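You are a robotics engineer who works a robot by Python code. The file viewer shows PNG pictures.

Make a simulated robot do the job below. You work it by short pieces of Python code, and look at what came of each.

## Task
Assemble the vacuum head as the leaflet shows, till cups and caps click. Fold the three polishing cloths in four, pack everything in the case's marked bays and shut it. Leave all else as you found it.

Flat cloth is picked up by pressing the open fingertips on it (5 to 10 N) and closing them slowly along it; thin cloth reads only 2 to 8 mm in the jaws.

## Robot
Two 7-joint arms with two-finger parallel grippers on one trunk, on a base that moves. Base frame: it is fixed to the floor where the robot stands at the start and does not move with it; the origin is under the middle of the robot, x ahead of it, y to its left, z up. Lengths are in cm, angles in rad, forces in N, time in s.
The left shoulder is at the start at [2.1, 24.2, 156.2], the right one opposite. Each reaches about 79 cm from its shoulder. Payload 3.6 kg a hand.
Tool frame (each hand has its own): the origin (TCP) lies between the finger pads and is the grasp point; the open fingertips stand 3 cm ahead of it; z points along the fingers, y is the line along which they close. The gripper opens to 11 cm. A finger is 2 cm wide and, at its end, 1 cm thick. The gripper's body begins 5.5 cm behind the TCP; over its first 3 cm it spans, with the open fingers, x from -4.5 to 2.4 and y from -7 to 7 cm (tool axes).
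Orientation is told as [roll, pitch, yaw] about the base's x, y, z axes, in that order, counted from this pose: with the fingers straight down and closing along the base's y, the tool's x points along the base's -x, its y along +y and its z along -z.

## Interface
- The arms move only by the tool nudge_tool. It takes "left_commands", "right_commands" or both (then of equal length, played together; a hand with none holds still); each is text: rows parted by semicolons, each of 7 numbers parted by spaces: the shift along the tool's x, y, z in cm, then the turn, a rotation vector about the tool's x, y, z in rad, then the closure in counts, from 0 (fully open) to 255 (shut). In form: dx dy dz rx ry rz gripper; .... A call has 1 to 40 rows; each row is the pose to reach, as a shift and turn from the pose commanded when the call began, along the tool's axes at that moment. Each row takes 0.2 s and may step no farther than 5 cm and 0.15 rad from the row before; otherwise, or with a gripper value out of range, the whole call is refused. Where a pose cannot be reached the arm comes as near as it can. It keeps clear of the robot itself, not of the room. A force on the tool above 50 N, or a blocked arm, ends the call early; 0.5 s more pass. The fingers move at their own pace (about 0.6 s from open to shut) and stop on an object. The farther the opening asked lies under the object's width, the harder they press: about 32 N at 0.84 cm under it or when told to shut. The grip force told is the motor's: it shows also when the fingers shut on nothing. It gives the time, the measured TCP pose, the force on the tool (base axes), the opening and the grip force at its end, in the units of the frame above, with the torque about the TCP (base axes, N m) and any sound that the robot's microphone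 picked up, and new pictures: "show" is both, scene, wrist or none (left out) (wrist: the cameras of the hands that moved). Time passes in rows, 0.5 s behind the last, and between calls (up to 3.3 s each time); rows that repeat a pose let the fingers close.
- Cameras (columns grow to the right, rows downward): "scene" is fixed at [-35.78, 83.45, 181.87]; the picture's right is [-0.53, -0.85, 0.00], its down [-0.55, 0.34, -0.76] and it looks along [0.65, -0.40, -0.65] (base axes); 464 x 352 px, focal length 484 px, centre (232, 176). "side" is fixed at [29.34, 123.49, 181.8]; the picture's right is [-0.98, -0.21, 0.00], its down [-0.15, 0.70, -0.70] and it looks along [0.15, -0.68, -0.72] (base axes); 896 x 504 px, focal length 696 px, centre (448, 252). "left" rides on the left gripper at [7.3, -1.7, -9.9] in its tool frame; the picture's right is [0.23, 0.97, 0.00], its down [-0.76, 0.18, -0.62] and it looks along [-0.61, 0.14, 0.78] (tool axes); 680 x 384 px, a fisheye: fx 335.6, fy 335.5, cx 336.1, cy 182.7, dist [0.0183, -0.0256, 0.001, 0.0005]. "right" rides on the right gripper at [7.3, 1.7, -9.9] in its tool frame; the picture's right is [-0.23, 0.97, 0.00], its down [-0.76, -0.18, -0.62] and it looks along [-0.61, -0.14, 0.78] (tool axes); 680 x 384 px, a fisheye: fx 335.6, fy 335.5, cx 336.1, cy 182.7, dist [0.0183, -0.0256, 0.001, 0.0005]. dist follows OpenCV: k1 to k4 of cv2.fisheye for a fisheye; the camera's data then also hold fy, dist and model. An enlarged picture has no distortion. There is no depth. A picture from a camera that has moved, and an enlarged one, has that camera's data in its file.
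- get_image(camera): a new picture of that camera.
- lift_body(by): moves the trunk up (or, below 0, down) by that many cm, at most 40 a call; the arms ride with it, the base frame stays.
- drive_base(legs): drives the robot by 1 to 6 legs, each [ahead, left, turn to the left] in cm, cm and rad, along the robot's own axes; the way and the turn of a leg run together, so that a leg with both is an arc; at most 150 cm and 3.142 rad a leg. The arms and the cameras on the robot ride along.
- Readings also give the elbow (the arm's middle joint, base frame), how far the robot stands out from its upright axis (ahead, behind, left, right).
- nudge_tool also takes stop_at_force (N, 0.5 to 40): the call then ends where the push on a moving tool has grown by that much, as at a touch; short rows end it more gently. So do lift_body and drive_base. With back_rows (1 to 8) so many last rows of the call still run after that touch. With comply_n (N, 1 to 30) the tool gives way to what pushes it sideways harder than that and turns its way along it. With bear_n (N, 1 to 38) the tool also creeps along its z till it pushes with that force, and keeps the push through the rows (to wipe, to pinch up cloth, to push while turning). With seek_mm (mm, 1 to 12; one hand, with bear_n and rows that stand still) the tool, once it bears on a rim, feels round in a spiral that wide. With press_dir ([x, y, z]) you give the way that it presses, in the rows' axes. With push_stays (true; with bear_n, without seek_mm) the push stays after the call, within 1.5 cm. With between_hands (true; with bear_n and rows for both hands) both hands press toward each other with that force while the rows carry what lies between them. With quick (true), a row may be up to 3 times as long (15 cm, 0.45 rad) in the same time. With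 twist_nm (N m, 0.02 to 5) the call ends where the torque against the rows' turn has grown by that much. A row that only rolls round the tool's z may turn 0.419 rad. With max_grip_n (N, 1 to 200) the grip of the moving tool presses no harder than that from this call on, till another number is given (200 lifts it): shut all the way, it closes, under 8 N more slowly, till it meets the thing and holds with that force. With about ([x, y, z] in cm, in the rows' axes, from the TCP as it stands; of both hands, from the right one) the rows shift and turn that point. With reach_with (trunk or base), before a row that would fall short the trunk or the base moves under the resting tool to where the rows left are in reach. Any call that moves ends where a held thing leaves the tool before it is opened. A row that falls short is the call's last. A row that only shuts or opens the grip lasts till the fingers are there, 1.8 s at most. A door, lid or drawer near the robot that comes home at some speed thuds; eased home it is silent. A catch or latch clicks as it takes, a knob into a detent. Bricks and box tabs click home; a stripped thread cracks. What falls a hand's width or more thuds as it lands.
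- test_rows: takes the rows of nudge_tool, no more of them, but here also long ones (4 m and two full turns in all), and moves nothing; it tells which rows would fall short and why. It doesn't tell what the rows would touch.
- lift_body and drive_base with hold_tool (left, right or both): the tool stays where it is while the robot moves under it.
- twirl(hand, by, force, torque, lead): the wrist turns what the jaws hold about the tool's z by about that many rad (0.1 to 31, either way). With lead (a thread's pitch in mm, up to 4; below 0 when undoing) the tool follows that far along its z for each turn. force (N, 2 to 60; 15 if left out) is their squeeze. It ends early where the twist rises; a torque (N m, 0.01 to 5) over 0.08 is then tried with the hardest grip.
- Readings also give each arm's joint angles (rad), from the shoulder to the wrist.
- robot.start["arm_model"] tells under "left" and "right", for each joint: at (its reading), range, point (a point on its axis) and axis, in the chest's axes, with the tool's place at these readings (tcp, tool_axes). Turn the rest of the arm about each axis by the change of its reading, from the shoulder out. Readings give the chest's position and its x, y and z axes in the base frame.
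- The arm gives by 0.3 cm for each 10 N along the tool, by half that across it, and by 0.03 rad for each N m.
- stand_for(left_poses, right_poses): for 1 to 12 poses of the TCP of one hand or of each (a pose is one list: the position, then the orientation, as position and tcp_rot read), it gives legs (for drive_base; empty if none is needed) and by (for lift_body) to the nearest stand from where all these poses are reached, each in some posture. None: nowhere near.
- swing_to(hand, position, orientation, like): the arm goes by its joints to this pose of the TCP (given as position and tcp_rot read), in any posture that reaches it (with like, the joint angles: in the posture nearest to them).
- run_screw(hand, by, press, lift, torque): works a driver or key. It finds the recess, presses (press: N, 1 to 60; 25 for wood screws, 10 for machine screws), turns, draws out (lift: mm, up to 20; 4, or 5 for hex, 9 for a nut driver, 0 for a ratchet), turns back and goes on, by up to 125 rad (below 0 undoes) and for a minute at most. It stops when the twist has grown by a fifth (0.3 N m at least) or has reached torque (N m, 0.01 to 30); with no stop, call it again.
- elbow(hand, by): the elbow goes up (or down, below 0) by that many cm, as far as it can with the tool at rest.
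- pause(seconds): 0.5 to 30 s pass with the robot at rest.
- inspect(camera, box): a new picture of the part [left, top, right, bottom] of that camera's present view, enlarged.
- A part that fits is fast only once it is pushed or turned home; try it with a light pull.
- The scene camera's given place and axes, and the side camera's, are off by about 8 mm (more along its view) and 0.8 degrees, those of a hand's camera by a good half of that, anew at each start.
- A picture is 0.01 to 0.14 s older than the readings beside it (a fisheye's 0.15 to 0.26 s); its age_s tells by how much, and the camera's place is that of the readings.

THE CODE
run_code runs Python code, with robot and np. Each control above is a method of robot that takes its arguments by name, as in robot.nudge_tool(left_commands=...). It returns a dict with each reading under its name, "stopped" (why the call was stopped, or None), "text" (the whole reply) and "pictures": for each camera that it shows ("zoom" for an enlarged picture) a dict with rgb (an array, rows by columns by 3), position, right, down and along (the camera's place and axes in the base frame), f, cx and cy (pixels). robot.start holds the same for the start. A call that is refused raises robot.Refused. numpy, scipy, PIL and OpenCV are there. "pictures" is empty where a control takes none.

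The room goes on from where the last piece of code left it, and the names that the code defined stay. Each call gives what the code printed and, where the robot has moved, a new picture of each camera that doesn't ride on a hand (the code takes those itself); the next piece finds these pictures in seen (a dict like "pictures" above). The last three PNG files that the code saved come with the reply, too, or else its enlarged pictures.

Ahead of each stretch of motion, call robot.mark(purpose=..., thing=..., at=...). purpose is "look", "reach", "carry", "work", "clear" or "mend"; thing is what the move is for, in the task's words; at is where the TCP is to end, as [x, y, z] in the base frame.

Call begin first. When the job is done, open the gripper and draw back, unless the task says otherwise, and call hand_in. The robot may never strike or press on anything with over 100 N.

Request:
begin()

```text
The code runs in /workdir/runs/start0.
time_s: 0.0
left_position: [28.04, 5.91, 98.27]
left_tcp_rot: [0.004, -0.002, 0.003]
left_ft_force: [0.0, 0.0, 0.0]
left_torque: [0.0, 0.0, 0.0]
left_grip_width: 11.02
left_grip_force: 0.1
left_joint angles: [0.0, -0.056, -0.555, 1.372, 0.454, -1.677, 1.075]
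left_elbow: [4.5, 20.89, 125.08]
right_position: [41.56, -19.25, 112.52]
right_tcp_rot: [0.0, 0.007, -0.005]
right_ft_force: [0.0, 0.0, 0.0]
right_torque: [0.0, 0.0, 0.0]
right_grip_width: 11.02
right_grip_force: 0.1
right_joint angles: [0.279, -0.01, -0.147, 1.555, 2.316, 2.325, 2.44]
right_elbow: [13.4, -23.4, 127.0]
trunk travel left (down, up): [-67.5, 8.8]
robot x, y, heading: [0.01, 0.03, 0.005]
stands out: [48.0, 29.0, 30.0, 30.0]
chest position: [0.11, -0.01, 156.14]
chest axes: [[1.0, 0.0, -0.0022], [0.0, 1.0, 0.0], [0.0022, 0.0, 1.0]]
at 0 s; pictures: scene, side
```

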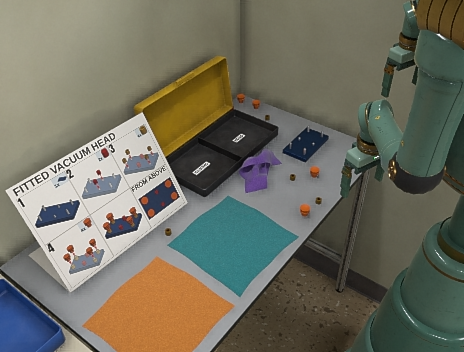

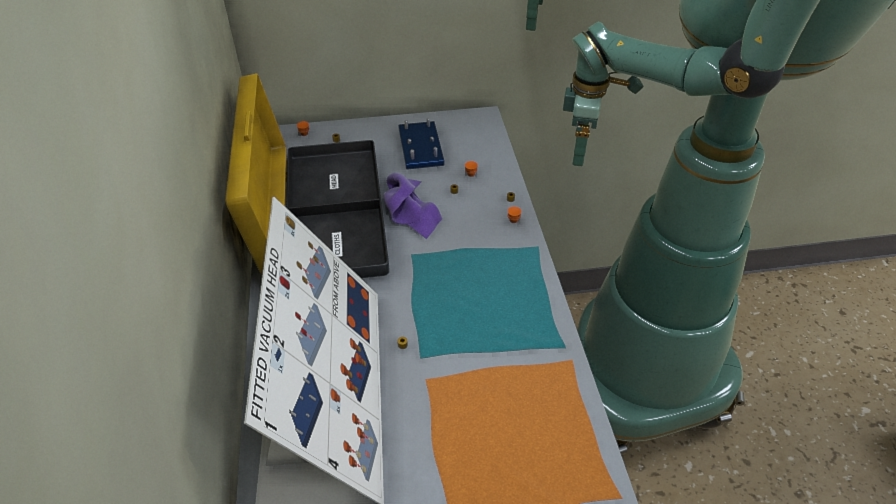

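```python
import numpy as np, cv2, json
from PIL import Image
print(robot.start.keys())
print(robot.start['text'])
print(robot.start['arm_model'])
def save(p,name):
    Image.fromarray(p['rgb']).save(name)
r=robot.inspect(camera='scene',box=[0,105,200,300]); print(r['text']); 
z=r['pictures']['zoom']; print(z['rgb'].shape,{k:v for k,v in z.items() if k!='rgb'})
save(z,'a.png')
r=robot.inspect(camera='side',box=[270,90,560,260]); z=r['pictures']['zoom'];save(z,'b.png');print(z['rgb'].shape)
r=robot.inspect(camera='scene',box=[200,80,370,240]); z=r['pictures']['zoom'];save(z,'c.png')
```

```text
dict_keys(['stopped', 'text', 'time_s', 'left_position', 'left_tcp_rot', 'left_ft_force', 'left_torque', 'left_grip_width', 'left_grip_force', 'left_joint angles', 'left_elbow', 'right_position', 'right_tcp_rot', 'right_ft_force', 'right_torque', 'right_grip_width', 'right_grip_force', 'right_joint angles', 'right_elbow', 'trunk travel left (down, up)', 'robot x, y, heading', 'stands out', 'chest position', 'chest axes', 'pictures', 'arm_model'])
time_s: 0.0
left_position: [28.04, 5.91, 98.27]
left_tcp_rot: [0.004, -0.002, 0.003]
left_ft_force: [0.0, 0.0, 0.0]
left_torque: [0.0, 0.0, 0.0]
left_grip_width: 11.02
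left_grip_force: 0.1
left_joint angles: [0.0, -0.056, -0.555, 1.372, 0.454, -1.677, 1.075]
left_elbow: [4.5, 20.89, 125.08]
right_position: [41.56, -19.25, 112.52]
right_tcp_rot: [0.0, 0.007, -0.005]
right_ft_force: [0.0, 0.0, 0.0]
right_torque: [0.0, 0.0, 0.0]
right_grip_width: 11.02
right_grip_force: 0.1
right_joint angles: [0.279, -0.01, -0.147, 1.555, 2.316, 2.325, 2.44]
right_elbow: [13.4, -23.4, 127.0]
trunk travel left (down, up): [-67.5, 8.8]
robot x, y, heading: [0.01, 0.03, 0.005]
stands out: [48.0, 29.0, 30.0, 30.0]
chest position: [0.11, -0.01, 156.14]
chest axes: [[1.0, 0.0, -0.0022], [0.0, 1.0, 0.0], [0.0022, 0.0, 1.0]]
{'left': {'at': [0.00017, -0.05637, -0.55484, 1.37096, 0.45448, -1.67761, 1.076], 'range': [[-1.15192, 2.96706], [-0.40143, 2.56563], [-2.56563, 2.56563], [0.03491, 2.51327], [-2.86234, 2.86234], [-2.86234, 2.86234], [-3.00197, 3.00197]], 'point': [[1.96, 17.37, 0.02], [1.96, 24.18, 0.02], [1.96, 23.65, -9.32], [4.45, 20.88, -31.04], [11.64, 16.17, -35.46], [27.95, 5.86, -38.77], [27.97, 5.88, -44.27]], 'axis': [[0.0, -1.0, 0.0], [1.0, 0.0, 0.0004], [-0.0004, 0.0564, 0.9984], [-0.5269, -0.8486, 0.0477], [-0.8331, 0.5267, 0.1688], [-0.7626, -0.4154, 0.4958], [-0.0039, -0.0034, 1.0]], 'slides': [False, False, False, False, False, False, False], 'tcp': [28.02, 5.92, -57.77], 'tool_axes': [[-1.0, -0.0033, -0.0039], [-0.0033, 1.0, 0.0034], [0.0039, 0.0034, -1.0]]}, 'right': {'at': [0.27908, -0.0096, -0.14591, 1.55579, 2.31605, 2.32565, 2.43927], 'range': [[-1.15192, 2.96706], [-0.40143, 2.56563], [-2.56563, 2.56563], [0.03491, 2.51327], [-2.86234, 2.86234], [-2.86234, 2.86234], [-3.00197, 3.00197]], 'point': [[1.96, -17.36, 0.03], [1.96, -24.16, 0.03], [4.54, -24.07, -8.97], [13.33, -23.44, -29.16], [22.89, -22.08, -29.59], [41.59, -19.23, -24.5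], [41.57, -19.23, -30.0]], 'axis': [[0.0, -1.0, 0.0], [-0.9612, 0.0, -0.2757], [0.2757, 0.0096, -0.9612], [0.1424, -0.9893, 0.031], [0.9547, 0.1455, 0.2596], [0.5602, 0.6585, -0.5026], [-0.0041, -0.0001, -1.0]], 'slides': [False, False, False, False, False, False, False], 'tcp': [41.51, -19.23, -43.5], 'tool_axes': [[-1.0, 0.0044, 0.0041], [0.0044, 1.0, -0.0001], [-0.0041, -0.0001, -1.0]]}}
1.81 times; it has an f, cx and cy of its own
(352, 464, 3) {'position': array([-35.78,  83.45, 181.87]), 'right': array([-0.5252, -0.851 ,  0.    ]), 'down': array([-0.5539,  0.3419, -0.7591]), 'along': array([ 0.646 , -0.3987, -0.6509]), 'f': 872.9, 'cx': 418.8, 'cy': 128.2, 'age_s': 0.126}
(504, 896, 3)
at 0 s; pictures: a.png, b.png, c.png
```

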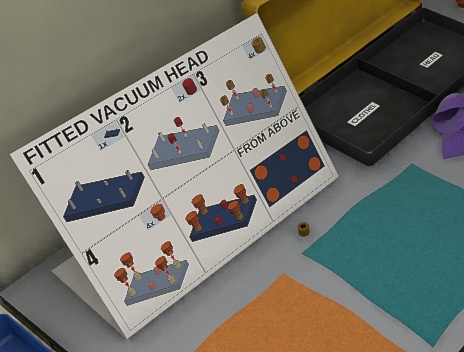

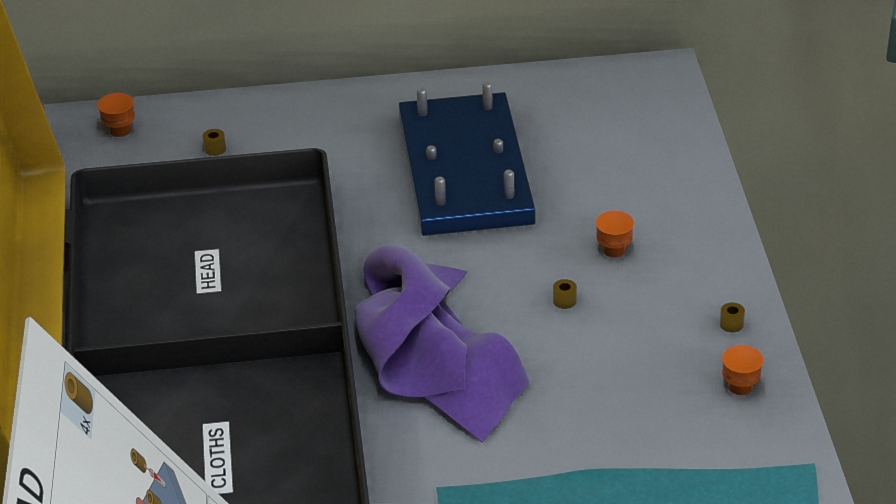

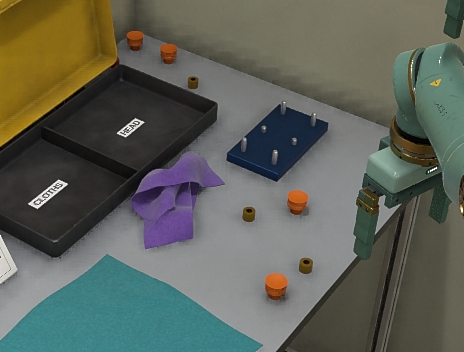

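```python
def zoom(cam,box,name,scale=1):
    z=robot.inspect(camera=cam,box=box)['pictures']['zoom']
    im=Image.fromarray(z['rgb'])
    if scale!=1: im=im.resize((int(im.width*scale),int(im.height*scale)),Image.LANCZOS)
    im.save(name); return z
zoom('scene',[70,115,190,205],'a.png',2)
zoom('scene',[20,170,170,285],'b.png',2)
for c in ['left','right']:
    r=robot.get_image(camera=c); p=r['pictures'][c]; print({k:v for k,v in p.items() if k!='rgb'})
    globals()['im_'+c]=p
Image.fromarray(np.vstack([im_left['rgb'],im_right['rgb']])).resize((1020,1152),Image.LANCZOS).save('c.png')
```

```text
{'position': array([ 20.65,   4.16, 108.18]), 'right': array([-0.2294,  0.9733,  0.0049]), 'down': array([0.7611, 0.1761, 0.6243]), 'along': array([ 0.6067,  0.147 , -0.7812]), 'f': 335.6, 'cx': 336.1, 'cy': 182.7, 'fy': 335.5, 'dist': array([ 0.0183, -0.0256,  0.001 ,  0.0005]), 'model': 'fisheye', 'age_s': 0.203}
{'position': array([ 34.33, -17.48, 122.45]), 'right': array([ 2.325e-01,  9.726e-01, -4.000e-04]), 'down': array([ 0.7656, -0.1828,  0.6169]), 'along': array([ 0.5999, -0.1437, -0.7871]), 'f': 335.6, 'cx': 336.1, 'cy': 182.7, 'fy': 335.5, 'dist': array([ 0.0183, -0.0256,  0.001 ,  0.0005]), 'model': 'fisheye', 'age_s': 0.203}
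at 0 s; pictures: a.png, b.png, c.png
```

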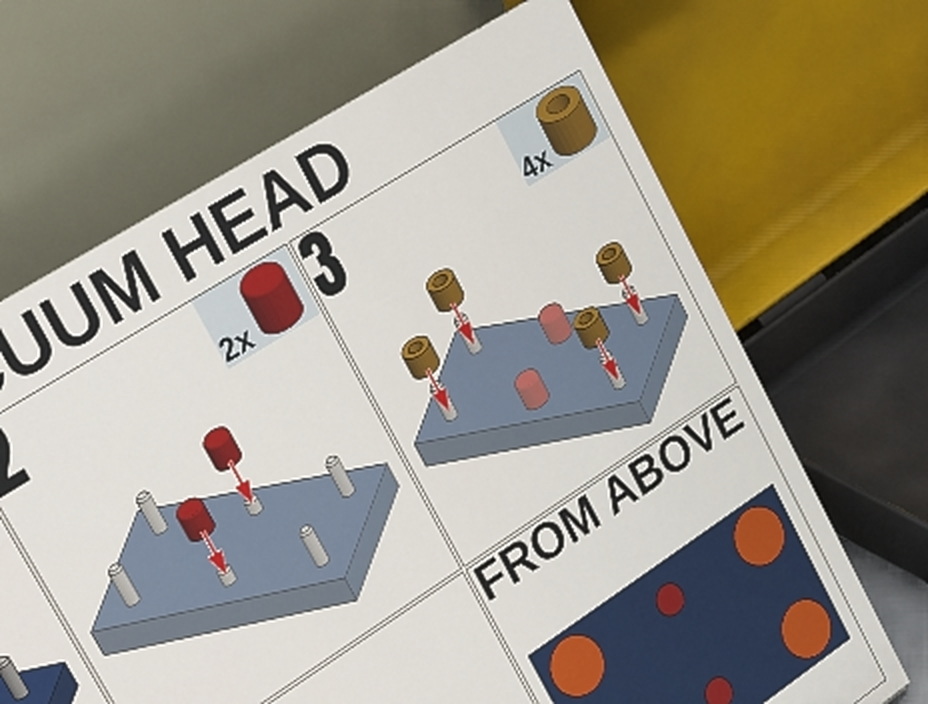

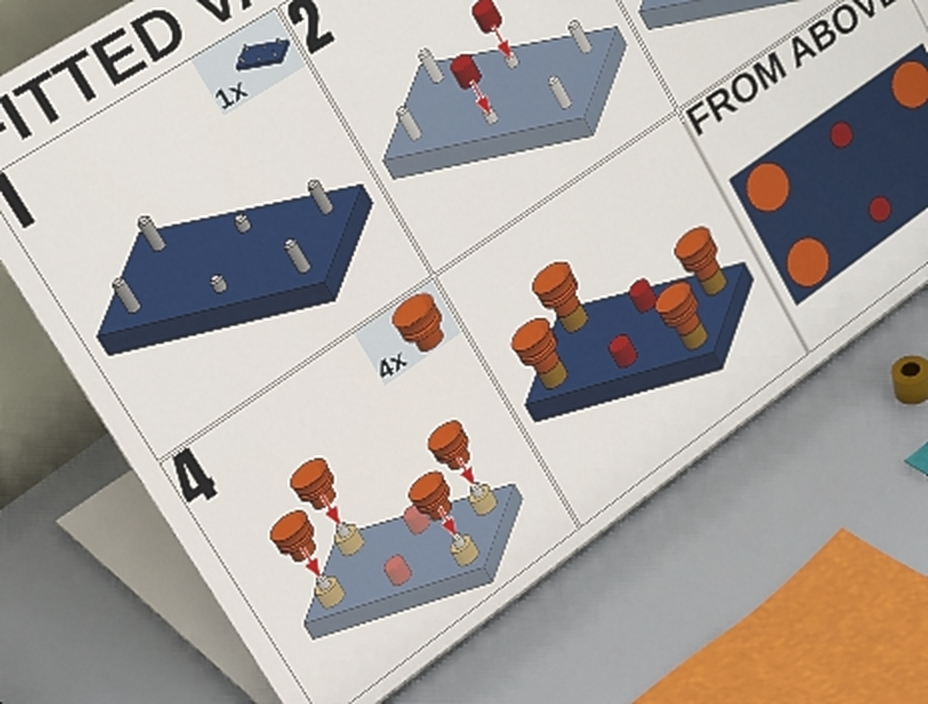

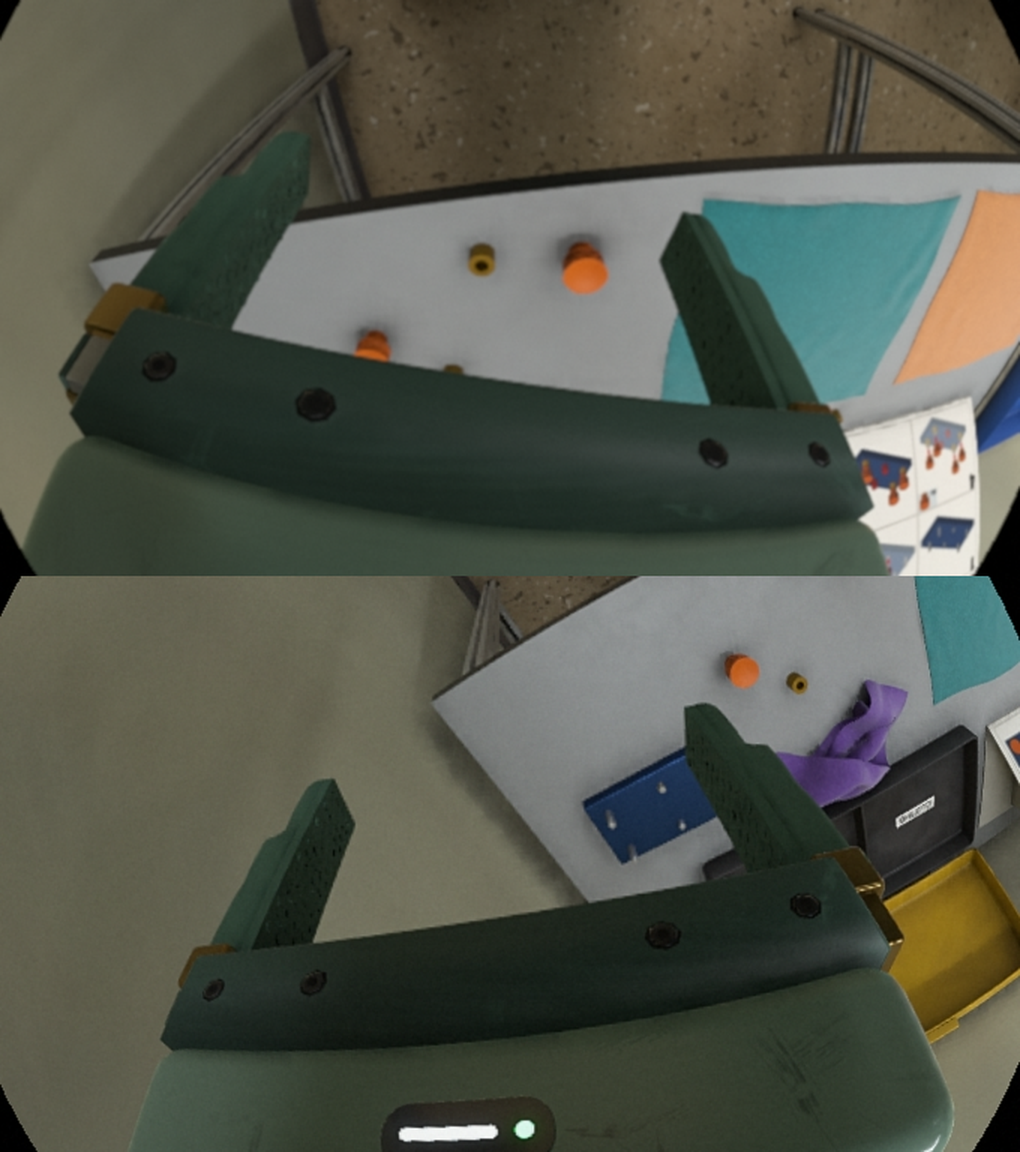

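```python
zoom('scene',[215,80,292,138],'a.png',2)
zoom('side',[240,90,390,175],'b.png',1)
zoom('scene',[222,135,300,198],'c.png',2)
```

```text
at 0 s; pictures: a.png, b.png, c.png
```

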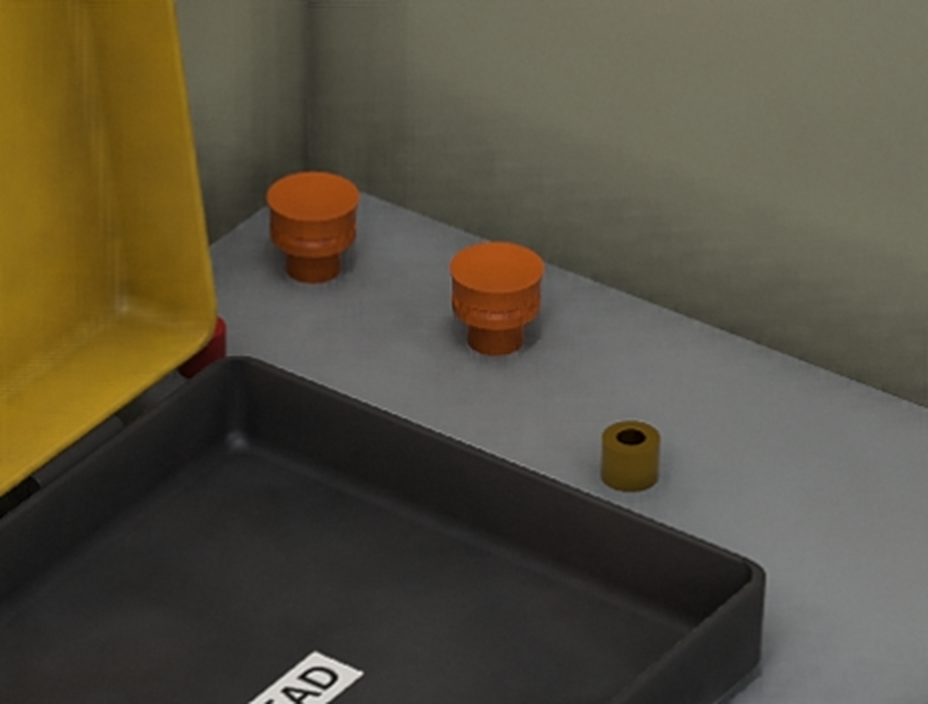

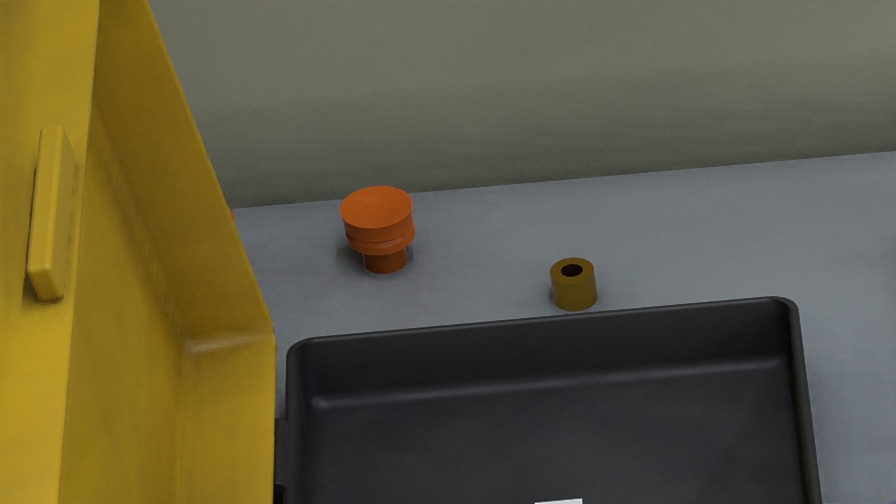

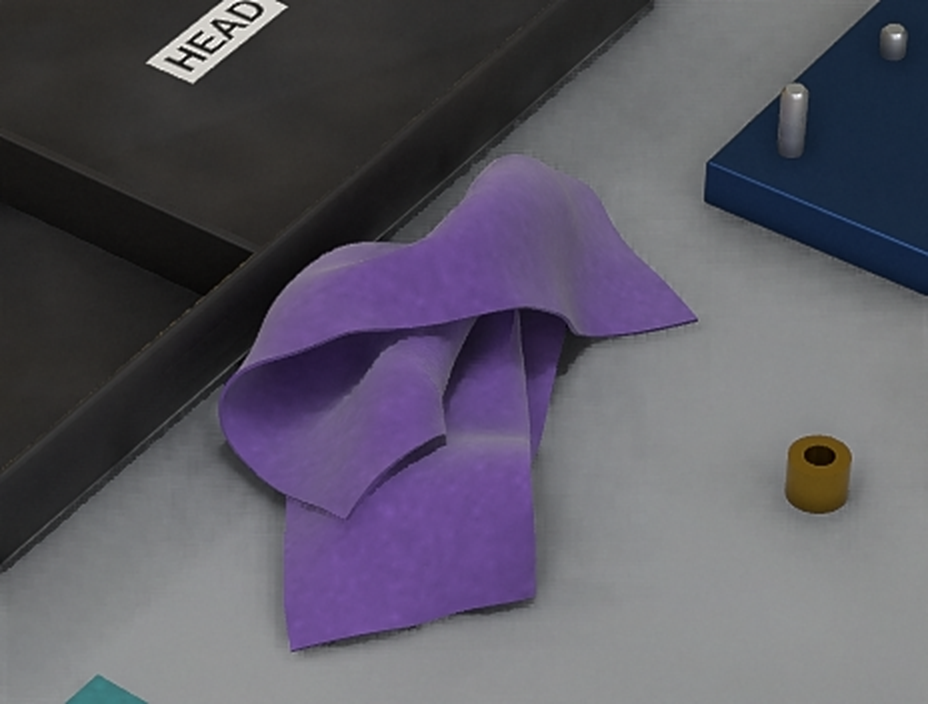

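```python
def ray(p,u,v):
    if p.get('model')=='fisheye':
        K=np.array([[p['f'],0,p['cx']],[0,p['fy'],p['cy']],[0,0,1.]])
        xd=(u-p['cx'])/p['f']; yd=(v-p['cy'])/p['fy']; td=np.hypot(xd,yd); th=td; k=p['dist']
        for _ in range(20):
            f=th*(1+k[0]*th**2+k[1]*th**4+k[2]*th**6+k[3]*th**8)-td
            df=1+3*k[0]*th**2+5*k[1]*th**4+7*k[2]*th**6+9*k[3]*th**8
            th-=f/df
        s=np.sin(th)/max(td,1e-9)
        d=p['right']*xd*s+p['down']*yd*s+p['along']*np.cos(th)
    else:
        d=p['right']*(u-p['cx'])/p['f']+p['down']*(v-p['cy'])/p['f']+p['along']
    return np.array(p['position'],float),d/np.linalg.norm(d)
def proj(p,X):
    X=np.asarray(X,float); d=X-p['position']
    x=d@p['right'];y=d@p['down'];z=d@p['along']
    if p.get('model')=='fisheye':
        r=np.hypot(x,y); th=np.arctan2(r,z);k=p['dist']
        td=th*(1+k[0]*th**2+k[1]*th**4+k[2]*th**6+k[3]*th**8)
        s=td/np.maximum(r,1e-9)
        return np.stack([p['cx']+p['f']*x*s,p['cy']+p['fy']*y*s],-1)
    return np.stack([p['cx']+p['f']*x/z,p['cy']+p['f']*y/z],-1)
def onz(p,u,v,z):
    o,d=ray(p,u,v); return o+d*(z-o[2])/d[2]
def tri(*obs):
    A=np.zeros((3,3));b=np.zeros(3);rs=[ray(*o) for o in obs]
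    for o,d in rs:
        M=np.eye(3)-np.outer(d,d);A+=M;b+=M@o
    X=np.linalg.solve(A,b)
    return X,[round(float(np.linalg.norm(np.cross(X-o,d))),2) for o,d in rs]
np.set_printoptions(precision=2,suppress=True)
sc0=robot.get_image(camera='scene')['pictures']['scene']; sd0=robot.get_image(camera='side')['pictures']['side']
zs=robot.inspect(camera='side',box=[270,90,560,260])['pictures']['zoom']
zc=robot.inspect(camera='scene',box=[200,80,370,240])['pictures']['zoom']
pts={'cupA top':((615,223),(297,198)),'cupB top':((742,358),(276,280)),'sp1':((565,286),(249,210)),'sp2':((733,309),(306,262)),'sp3':((214,134),(193,79)),'cupC':((116,103),(169,48)),
'pin':((440,179),(244,140)),'pin2':((509,171),(275,151)),'pin3':((422,91),(283,102)),'pin4':((487,85),(314,115)),'teal corner':((437,487),(107,255)),'teal c2':((815,464),(263,346)),'purple tip':((483,441),(146,249))}
for k,(a,b) in pts.items(): print(k,*tri((zs,*a),(zc,*b)))
for k,(a,b) in {'teal3':((421,358),(167,244)),'teal4':((565,347),(240,296)),'or1':((426,379),(158,256)),'or2':((572,360),(235,305)),'sp4':((403,340),(168,230))}.items(): print(k,*tri((sd0,*a),(sc0,*b)))
```

```text
cupA top [51.03 -0.88 82.18] [0.72, 0.72]
cupB top [39.19 12.33 82.15] [0.74, 0.74]
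sp1 [53.58  5.81 80.97] [0.77, 0.77]
sp2 [40.76  5.72 80.91] [0.73, 0.73]
sp3 [85.62 -6.63 81.19] [0.77, 0.77]
cupC [94.26 -7.5  82.39] [0.8, 0.8]
pin [65.17 -1.81 83.37] [0.67, 0.67]
pin2 [60.09 -3.76 83.65] [0.77, 0.77]
pin3 [ 69.49 -12.74  83.71] [0.83, 0.83]
pin4 [ 64.57 -15.13  83.33] [0.77, 0.77]
teal corner [58.15 27.07 79.17] [0.51, 0.51]
teal c2 [32.8  19.08 79.2 ] [0.65, 0.65]
purple tip [56.13 21.88 79.24] [0.63, 0.63]
teal3 [49.98 52.06 79.5 ] [0.6, 0.6]
teal4 [24.95 43.88 79.16] [0.6, 0.6]
or1 [48.18 55.72 78.6 ] [0.53, 0.53]
or2 [23.44 46.32 78.96] [0.63, 0.63]
sp4 [53.86 49.71 80.48] [0.48, 0.48]
at 0 s; pictures: 014_zoom.png, 015_zoom.png
```

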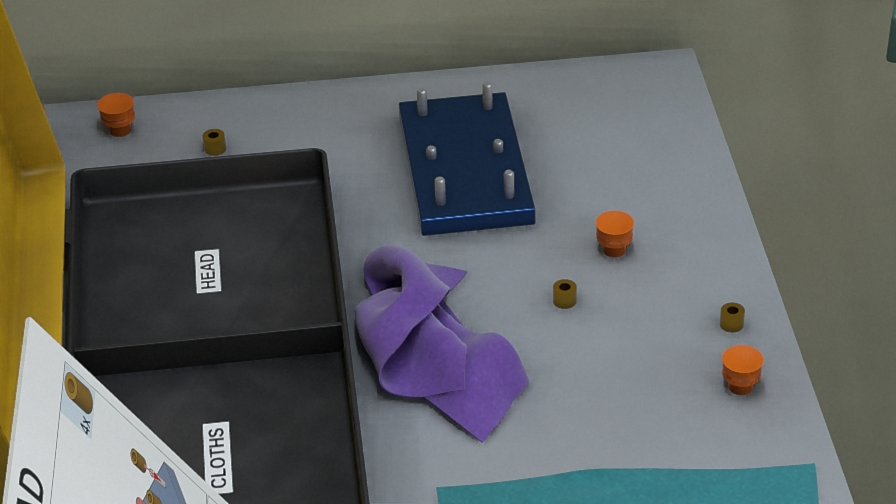

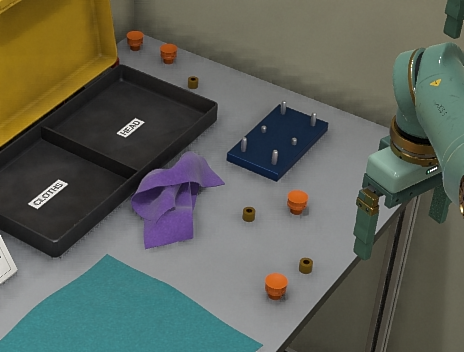

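```python
from PIL import ImageDraw
def ortho(p,z,x0,x1,y0,y1,s=8,grid=10):
    # picture: up=+x, left=+y
    xs=np.arange(x1,x0,-1/s); ys=np.arange(y1,y0,-1/s)
    Y,X=np.meshgrid(ys,xs); P=np.stack([X,Y,np.full_like(X,z)],-1)
    uv=proj(p,P).astype(np.float32)
    out=cv2.remap(p['rgb'],uv[...,0],uv[...,1],cv2.INTER_CUBIC)
    im=Image.fromarray(out); d=ImageDraw.Draw(im)
    if grid:
        for x in np.arange(np.ceil(x0/grid)*grid,x1,grid):
            d.line([(0,(x1-x)*s),(im.width,(x1-x)*s)],fill=(255,255,255),width=1); d.text((2,(x1-x)*s),'x%g'%x,fill=(255,255,0))
        for y in np.arange(np.ceil(y0/grid)*grid,y1,grid):
            d.line([((y1-y)*s,0),((y1-y)*s,im.height)],fill=(255,255,255),width=1); d.text(((y1-y)*s+2,2),'y%g'%y,fill=(255,255,0))
    return im
ortho(sc0,79,0,120,-40,120,7).save('a.png')
ortho(sd0,79,0,120,-40,120,7).save('b.png')
ortho(im_right,79,0,120,-40,120,7).save('c.png')
```

```text
at 0 s; pictures: a.png, b.png, c.png
```

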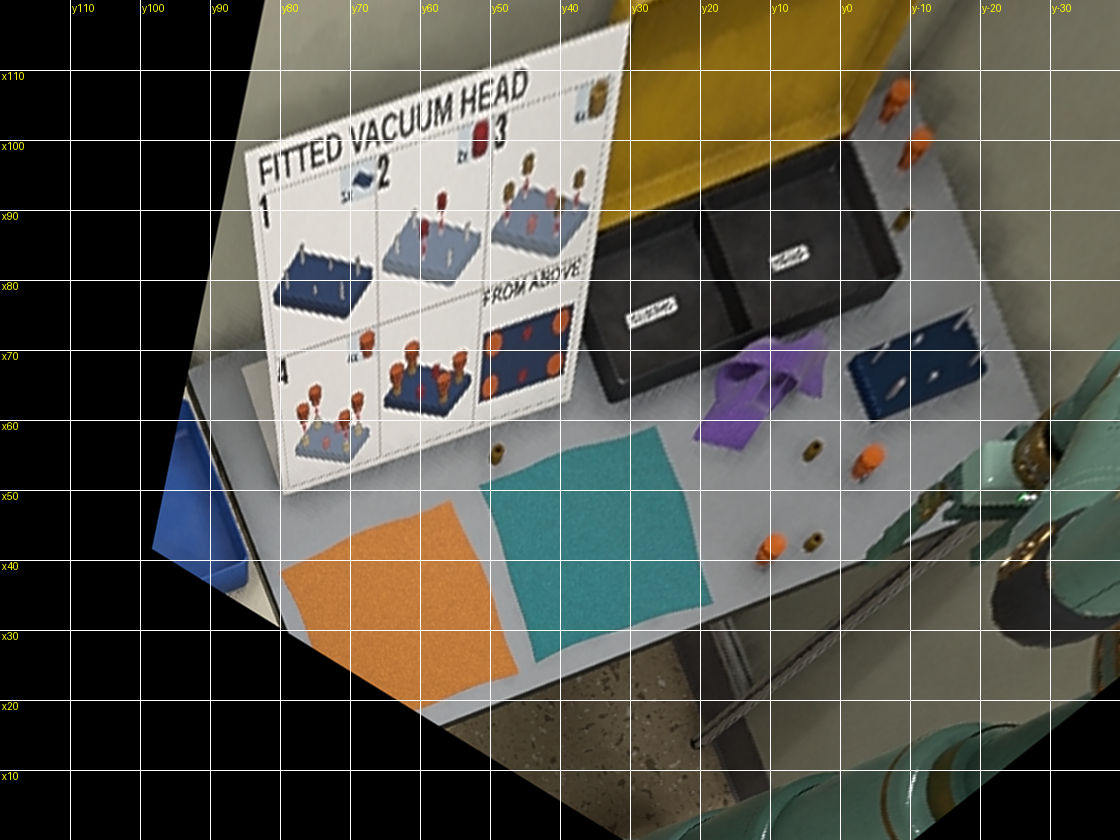

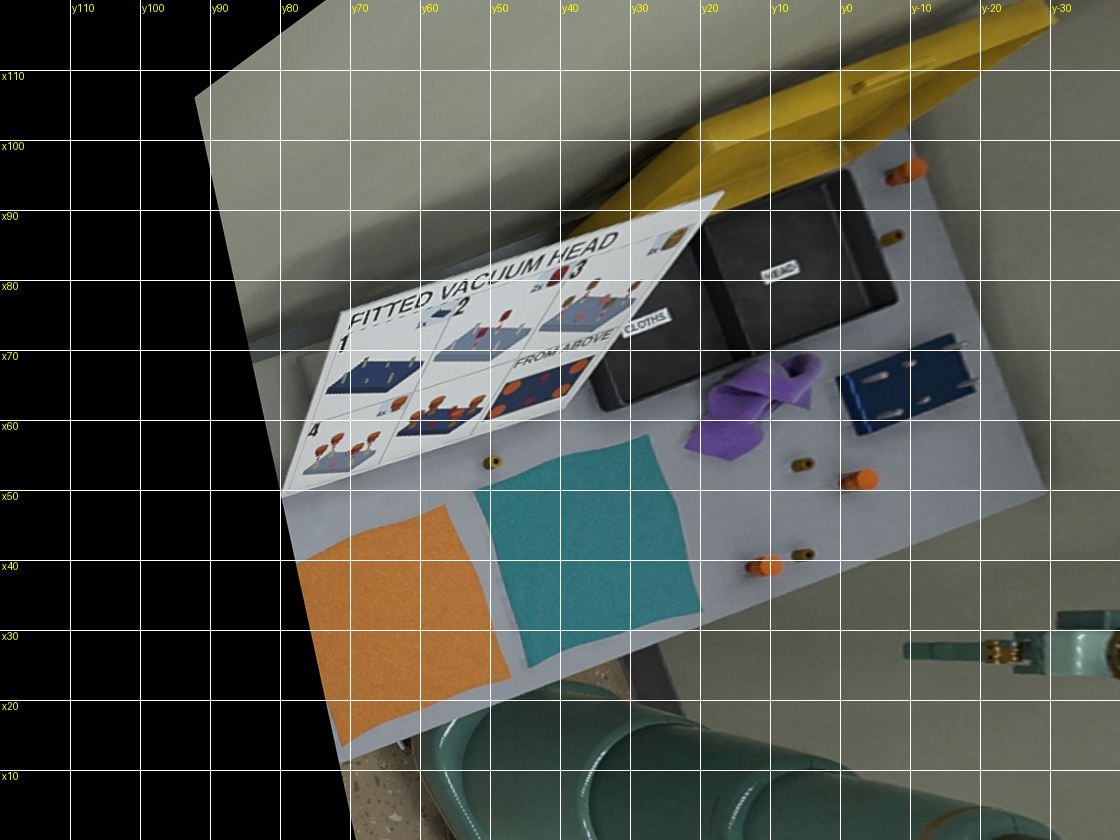

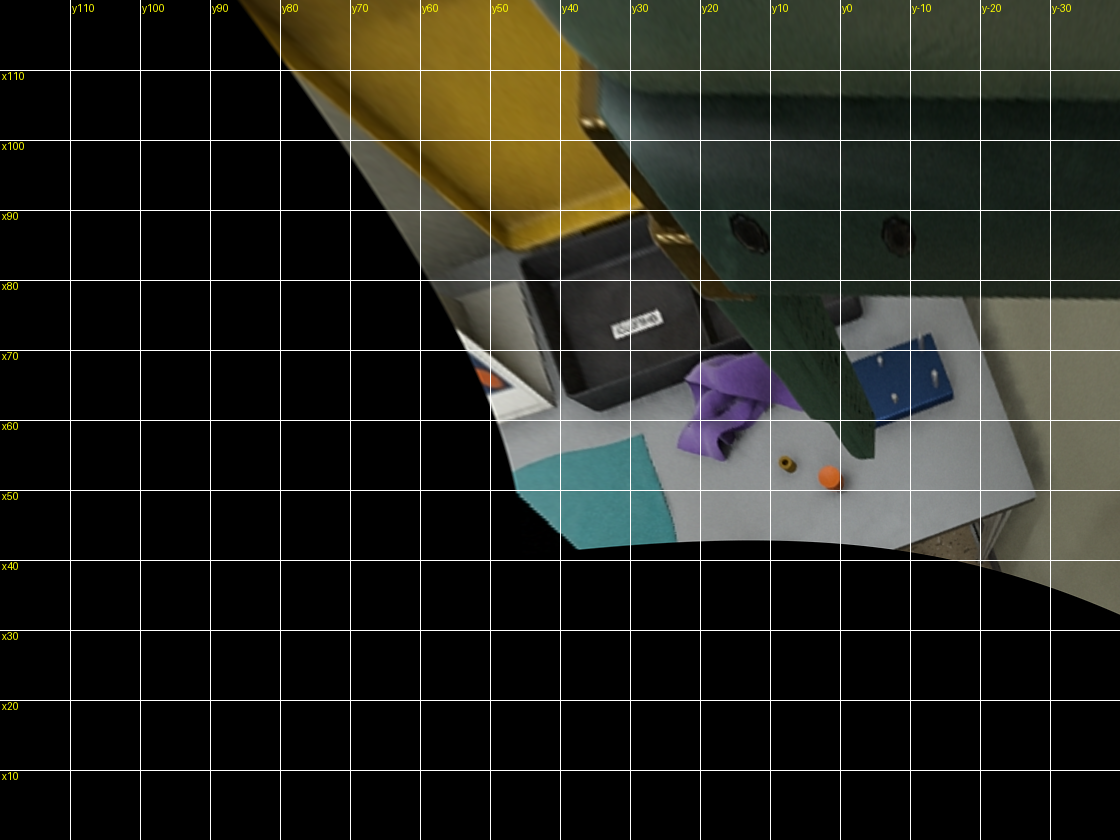

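```python
zoom('right',[540,30,680,200],'a.png',1.5)
zoom('side',[220,380,420,504],'b.png',1)
zoom('scene',[0,220,110,352],'c.png',2)
for P in [[101,-2,83],[95,-7.5,83],[102,-6,83],[65,-8,86],[41,6,83],[54,50,83]]:
    for yaw in [0.37]:
        print(P,'R',robot.stand_for(right_poses=[P+[0,0,yaw]])['text'])
        print(P,'L',robot.stand_for(left_poses=[P+[0,0,yaw]])['text'])
```

```text
[101, -2, 83] R legs: [[30.0, 0.0, 0.0], [0.0, 0.0, 0.524]]
by: -40.0
[101, -2, 83] L legs: [[22.5, -7.5, 0.0], [0.0, 0.0, -1.047]]
by: -50.0
[95, -7.5, 83] R legs: [[30.0, 0.0, 0.0], [0.0, 0.0, 0.524]]
by: -40.0
[95, -7.5, 83] L legs: [[22.5, -7.5, 0.0], [0.0, 0.0, -1.047]]
by: -50.0
[102, -6, 83] R legs: [[30.0, 0.0, 0.0], [0.0, 0.0, 0.524]]
by: -40.0
[102, -6, 83] L legs: [[22.5, -7.5, 0.0], [0.0, 0.0, -1.047]]
by: -50.0
[65, -8, 86] R legs: [[7.5, 0.0, 0.0]]
by: -50.0
[65, -8, 86] L legs: [[15.0, -7.5, 0.0]]
by: -50.0
[41, 6, 83] R legs: []
by: -40.0
[41, 6, 83] L legs: []
by: -30.0
[54, 50, 83] R legs: [[15.0, 37.5, 0.0], [0.0, 0.0, 0.262]]
by: -40.0
[54, 50, 83] L legs: [[7.5, 0.0, 0.0]]
by: -40.0
at 0 s; pictures: scene, side, a.png, b.png, c.png
```

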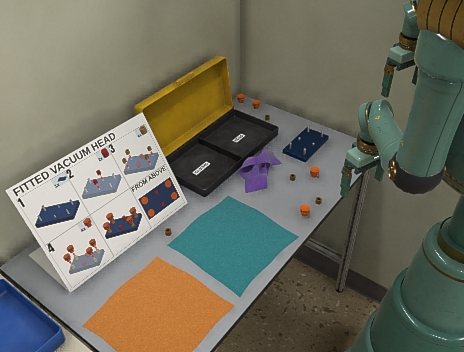

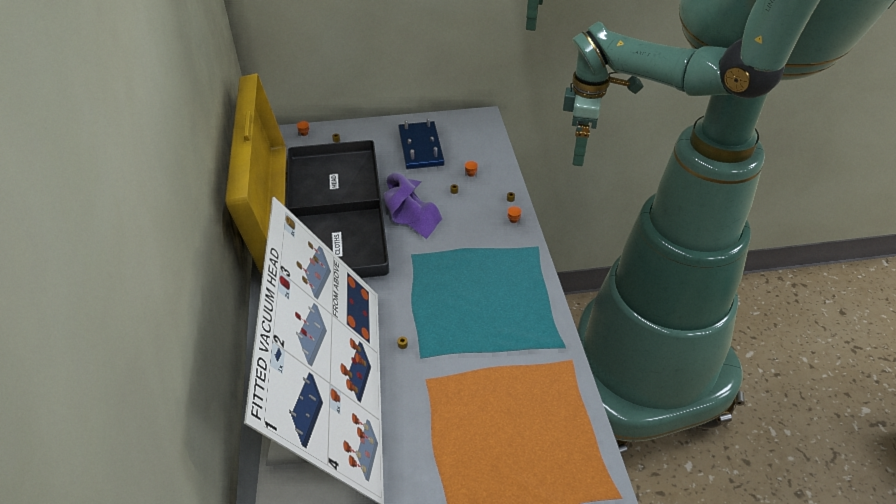

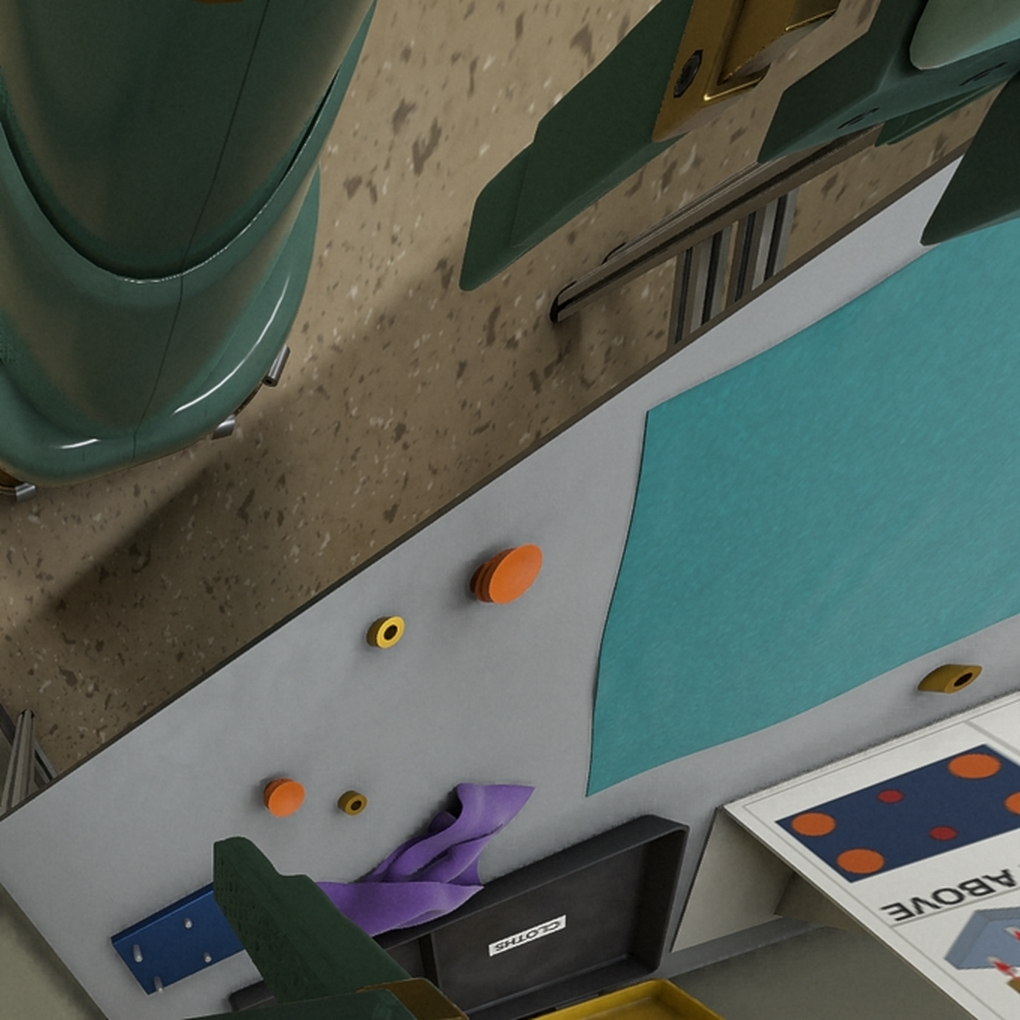

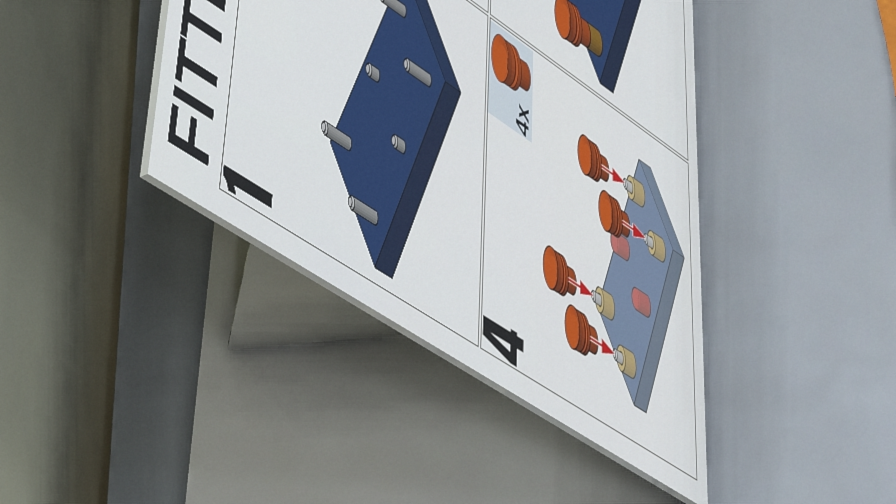

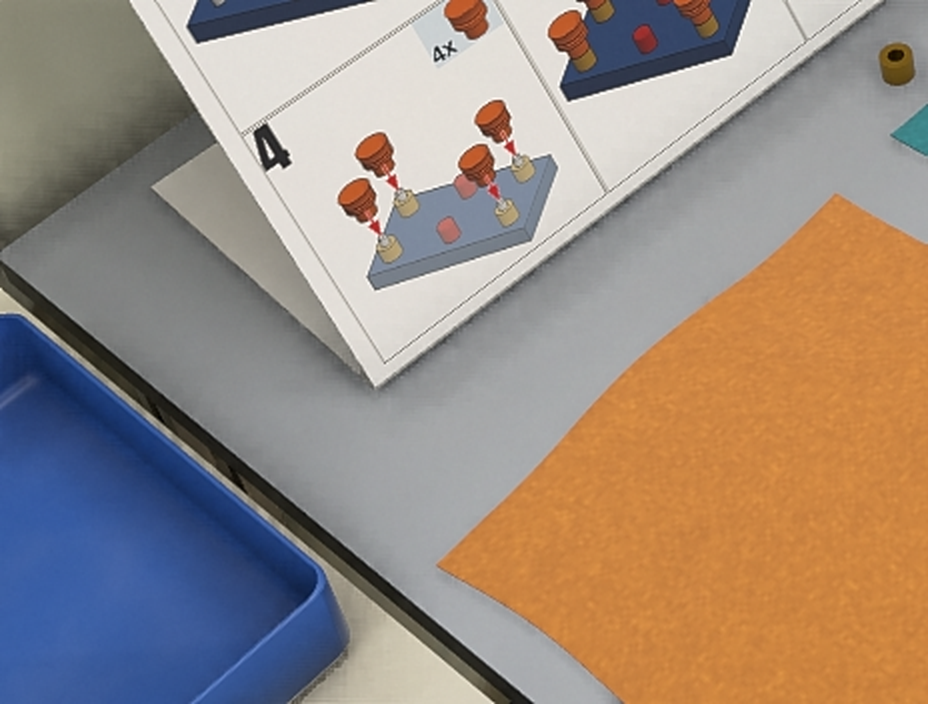

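```python
def draw(p,polys,name,scale=1,col=(255,0,0)):
    im=Image.fromarray(p['rgb']); 
    if scale!=1: im=im.resize((int(im.width*scale),int(im.height*scale)),Image.LANCZOS)
    d=ImageDraw.Draw(im)
    for P in polys:
        uv=(proj(p,np.array(P,float).reshape(-1,3))+0.5)*scale-0.5
        if len(uv)==1: 
            u,v=uv[0]; d.line([(u-5,v),(u+5,v)],fill=col); d.line([(u,v-5),(u,v+5)],fill=col)
        else: d.line([tuple(x) for x in uv],fill=col,width=1)
    if name: im.save(name)
    return im
def circ(c,r,n=40):
    t=np.linspace(0,2*np.pi,n); return np.stack([c[0]+r*np.cos(t),c[1]+r*np.sin(t),np.full(n,c[2])],1)
z=robot.inspect(camera='side',box=[500,0,896,504])['pictures']['zoom']
draw(z,[circ([0,0,0],30),circ([0,0,15],28),circ([0,0,50],20),circ([0,0,79],15),circ([0,0,100],12)],'a.png',1.3)
zoom('scene',[230,140,464,352],'b.png',2)
zoom('left',[100,0,680,200],'c.png',1.5)
```

```text
at 0 s; pictures: a.png, b.png, c.png
```

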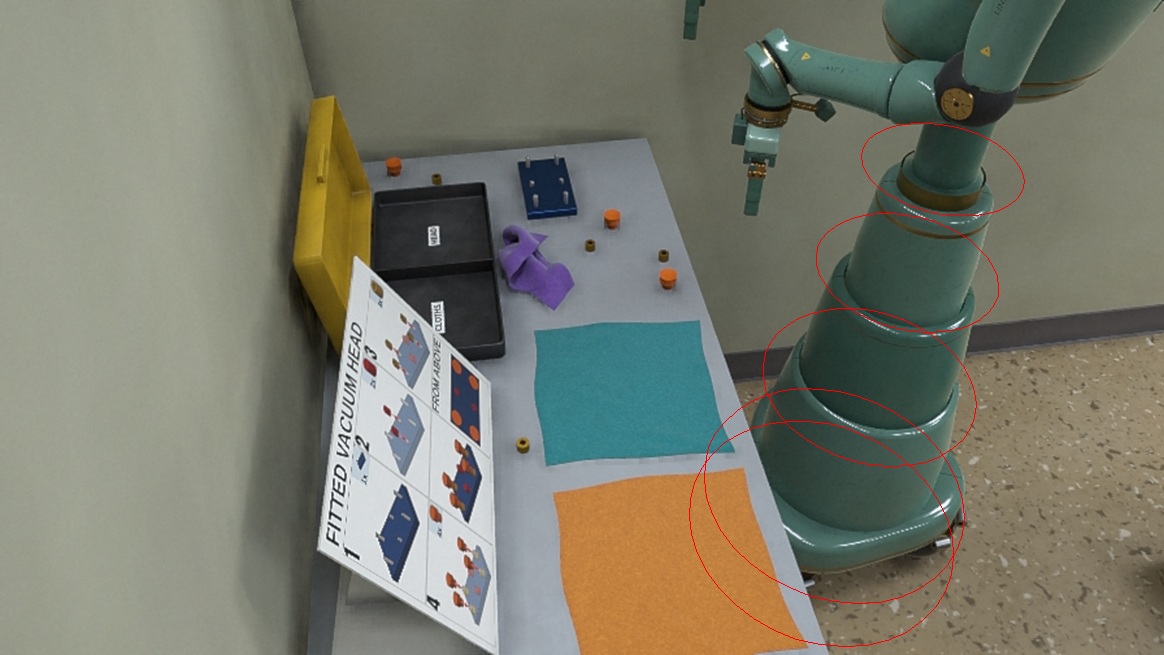

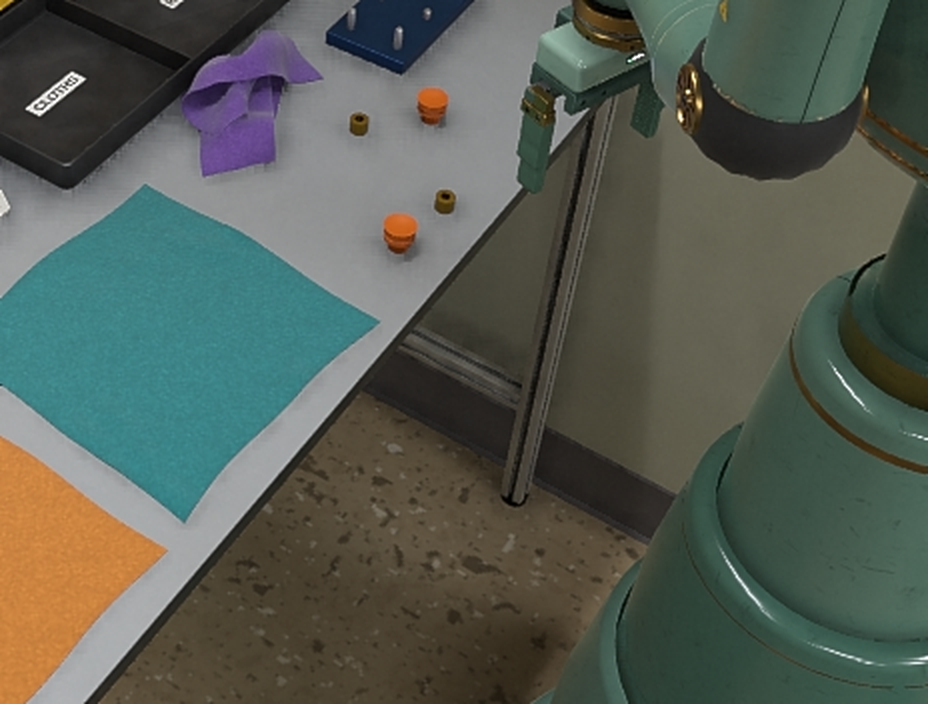

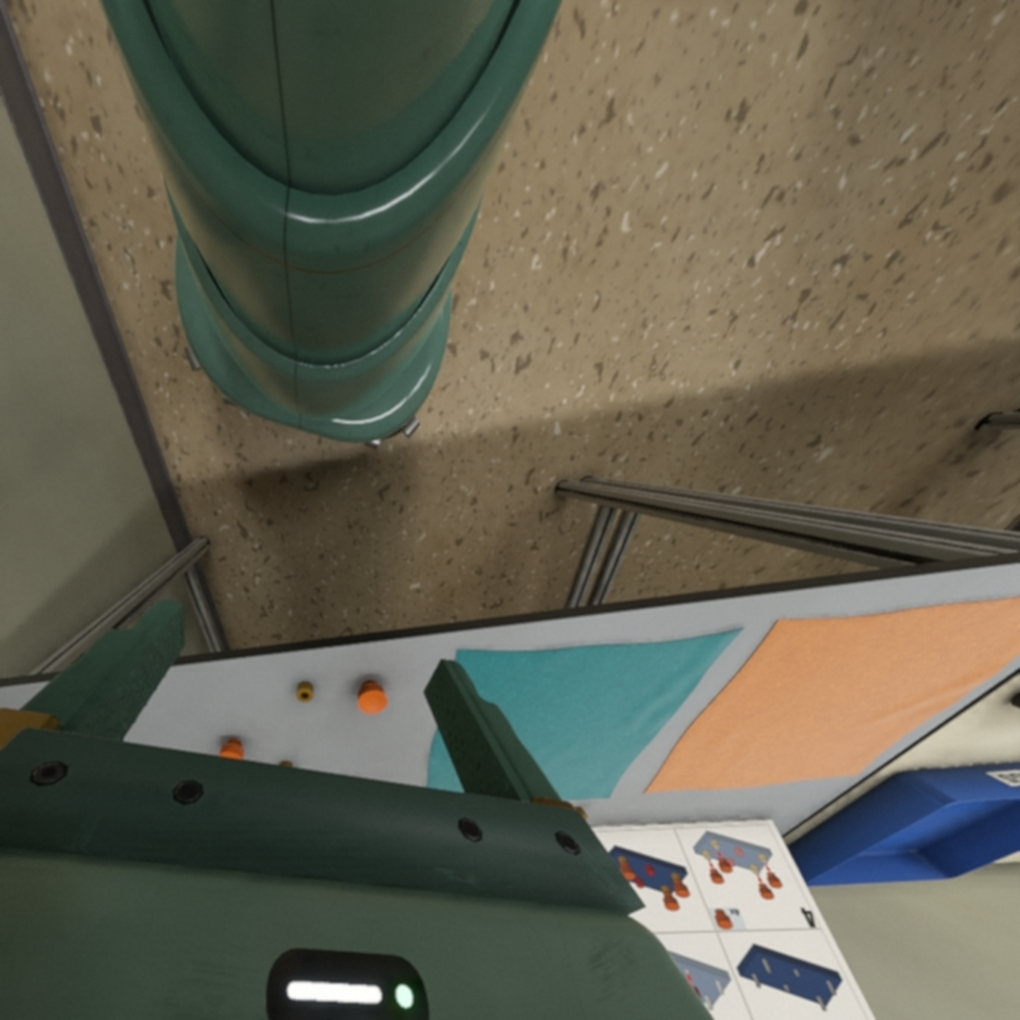

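```python
zoom('left',[600,180,680,330],'a.png',1.3)
zA=zoom('scene',[120,45,300,205],'b.png',2)
zB=zoom('side',[200,60,420,290],'c.png',1.3)
```

```text
at 0 s; pictures: a.png, b.png, c.png
```

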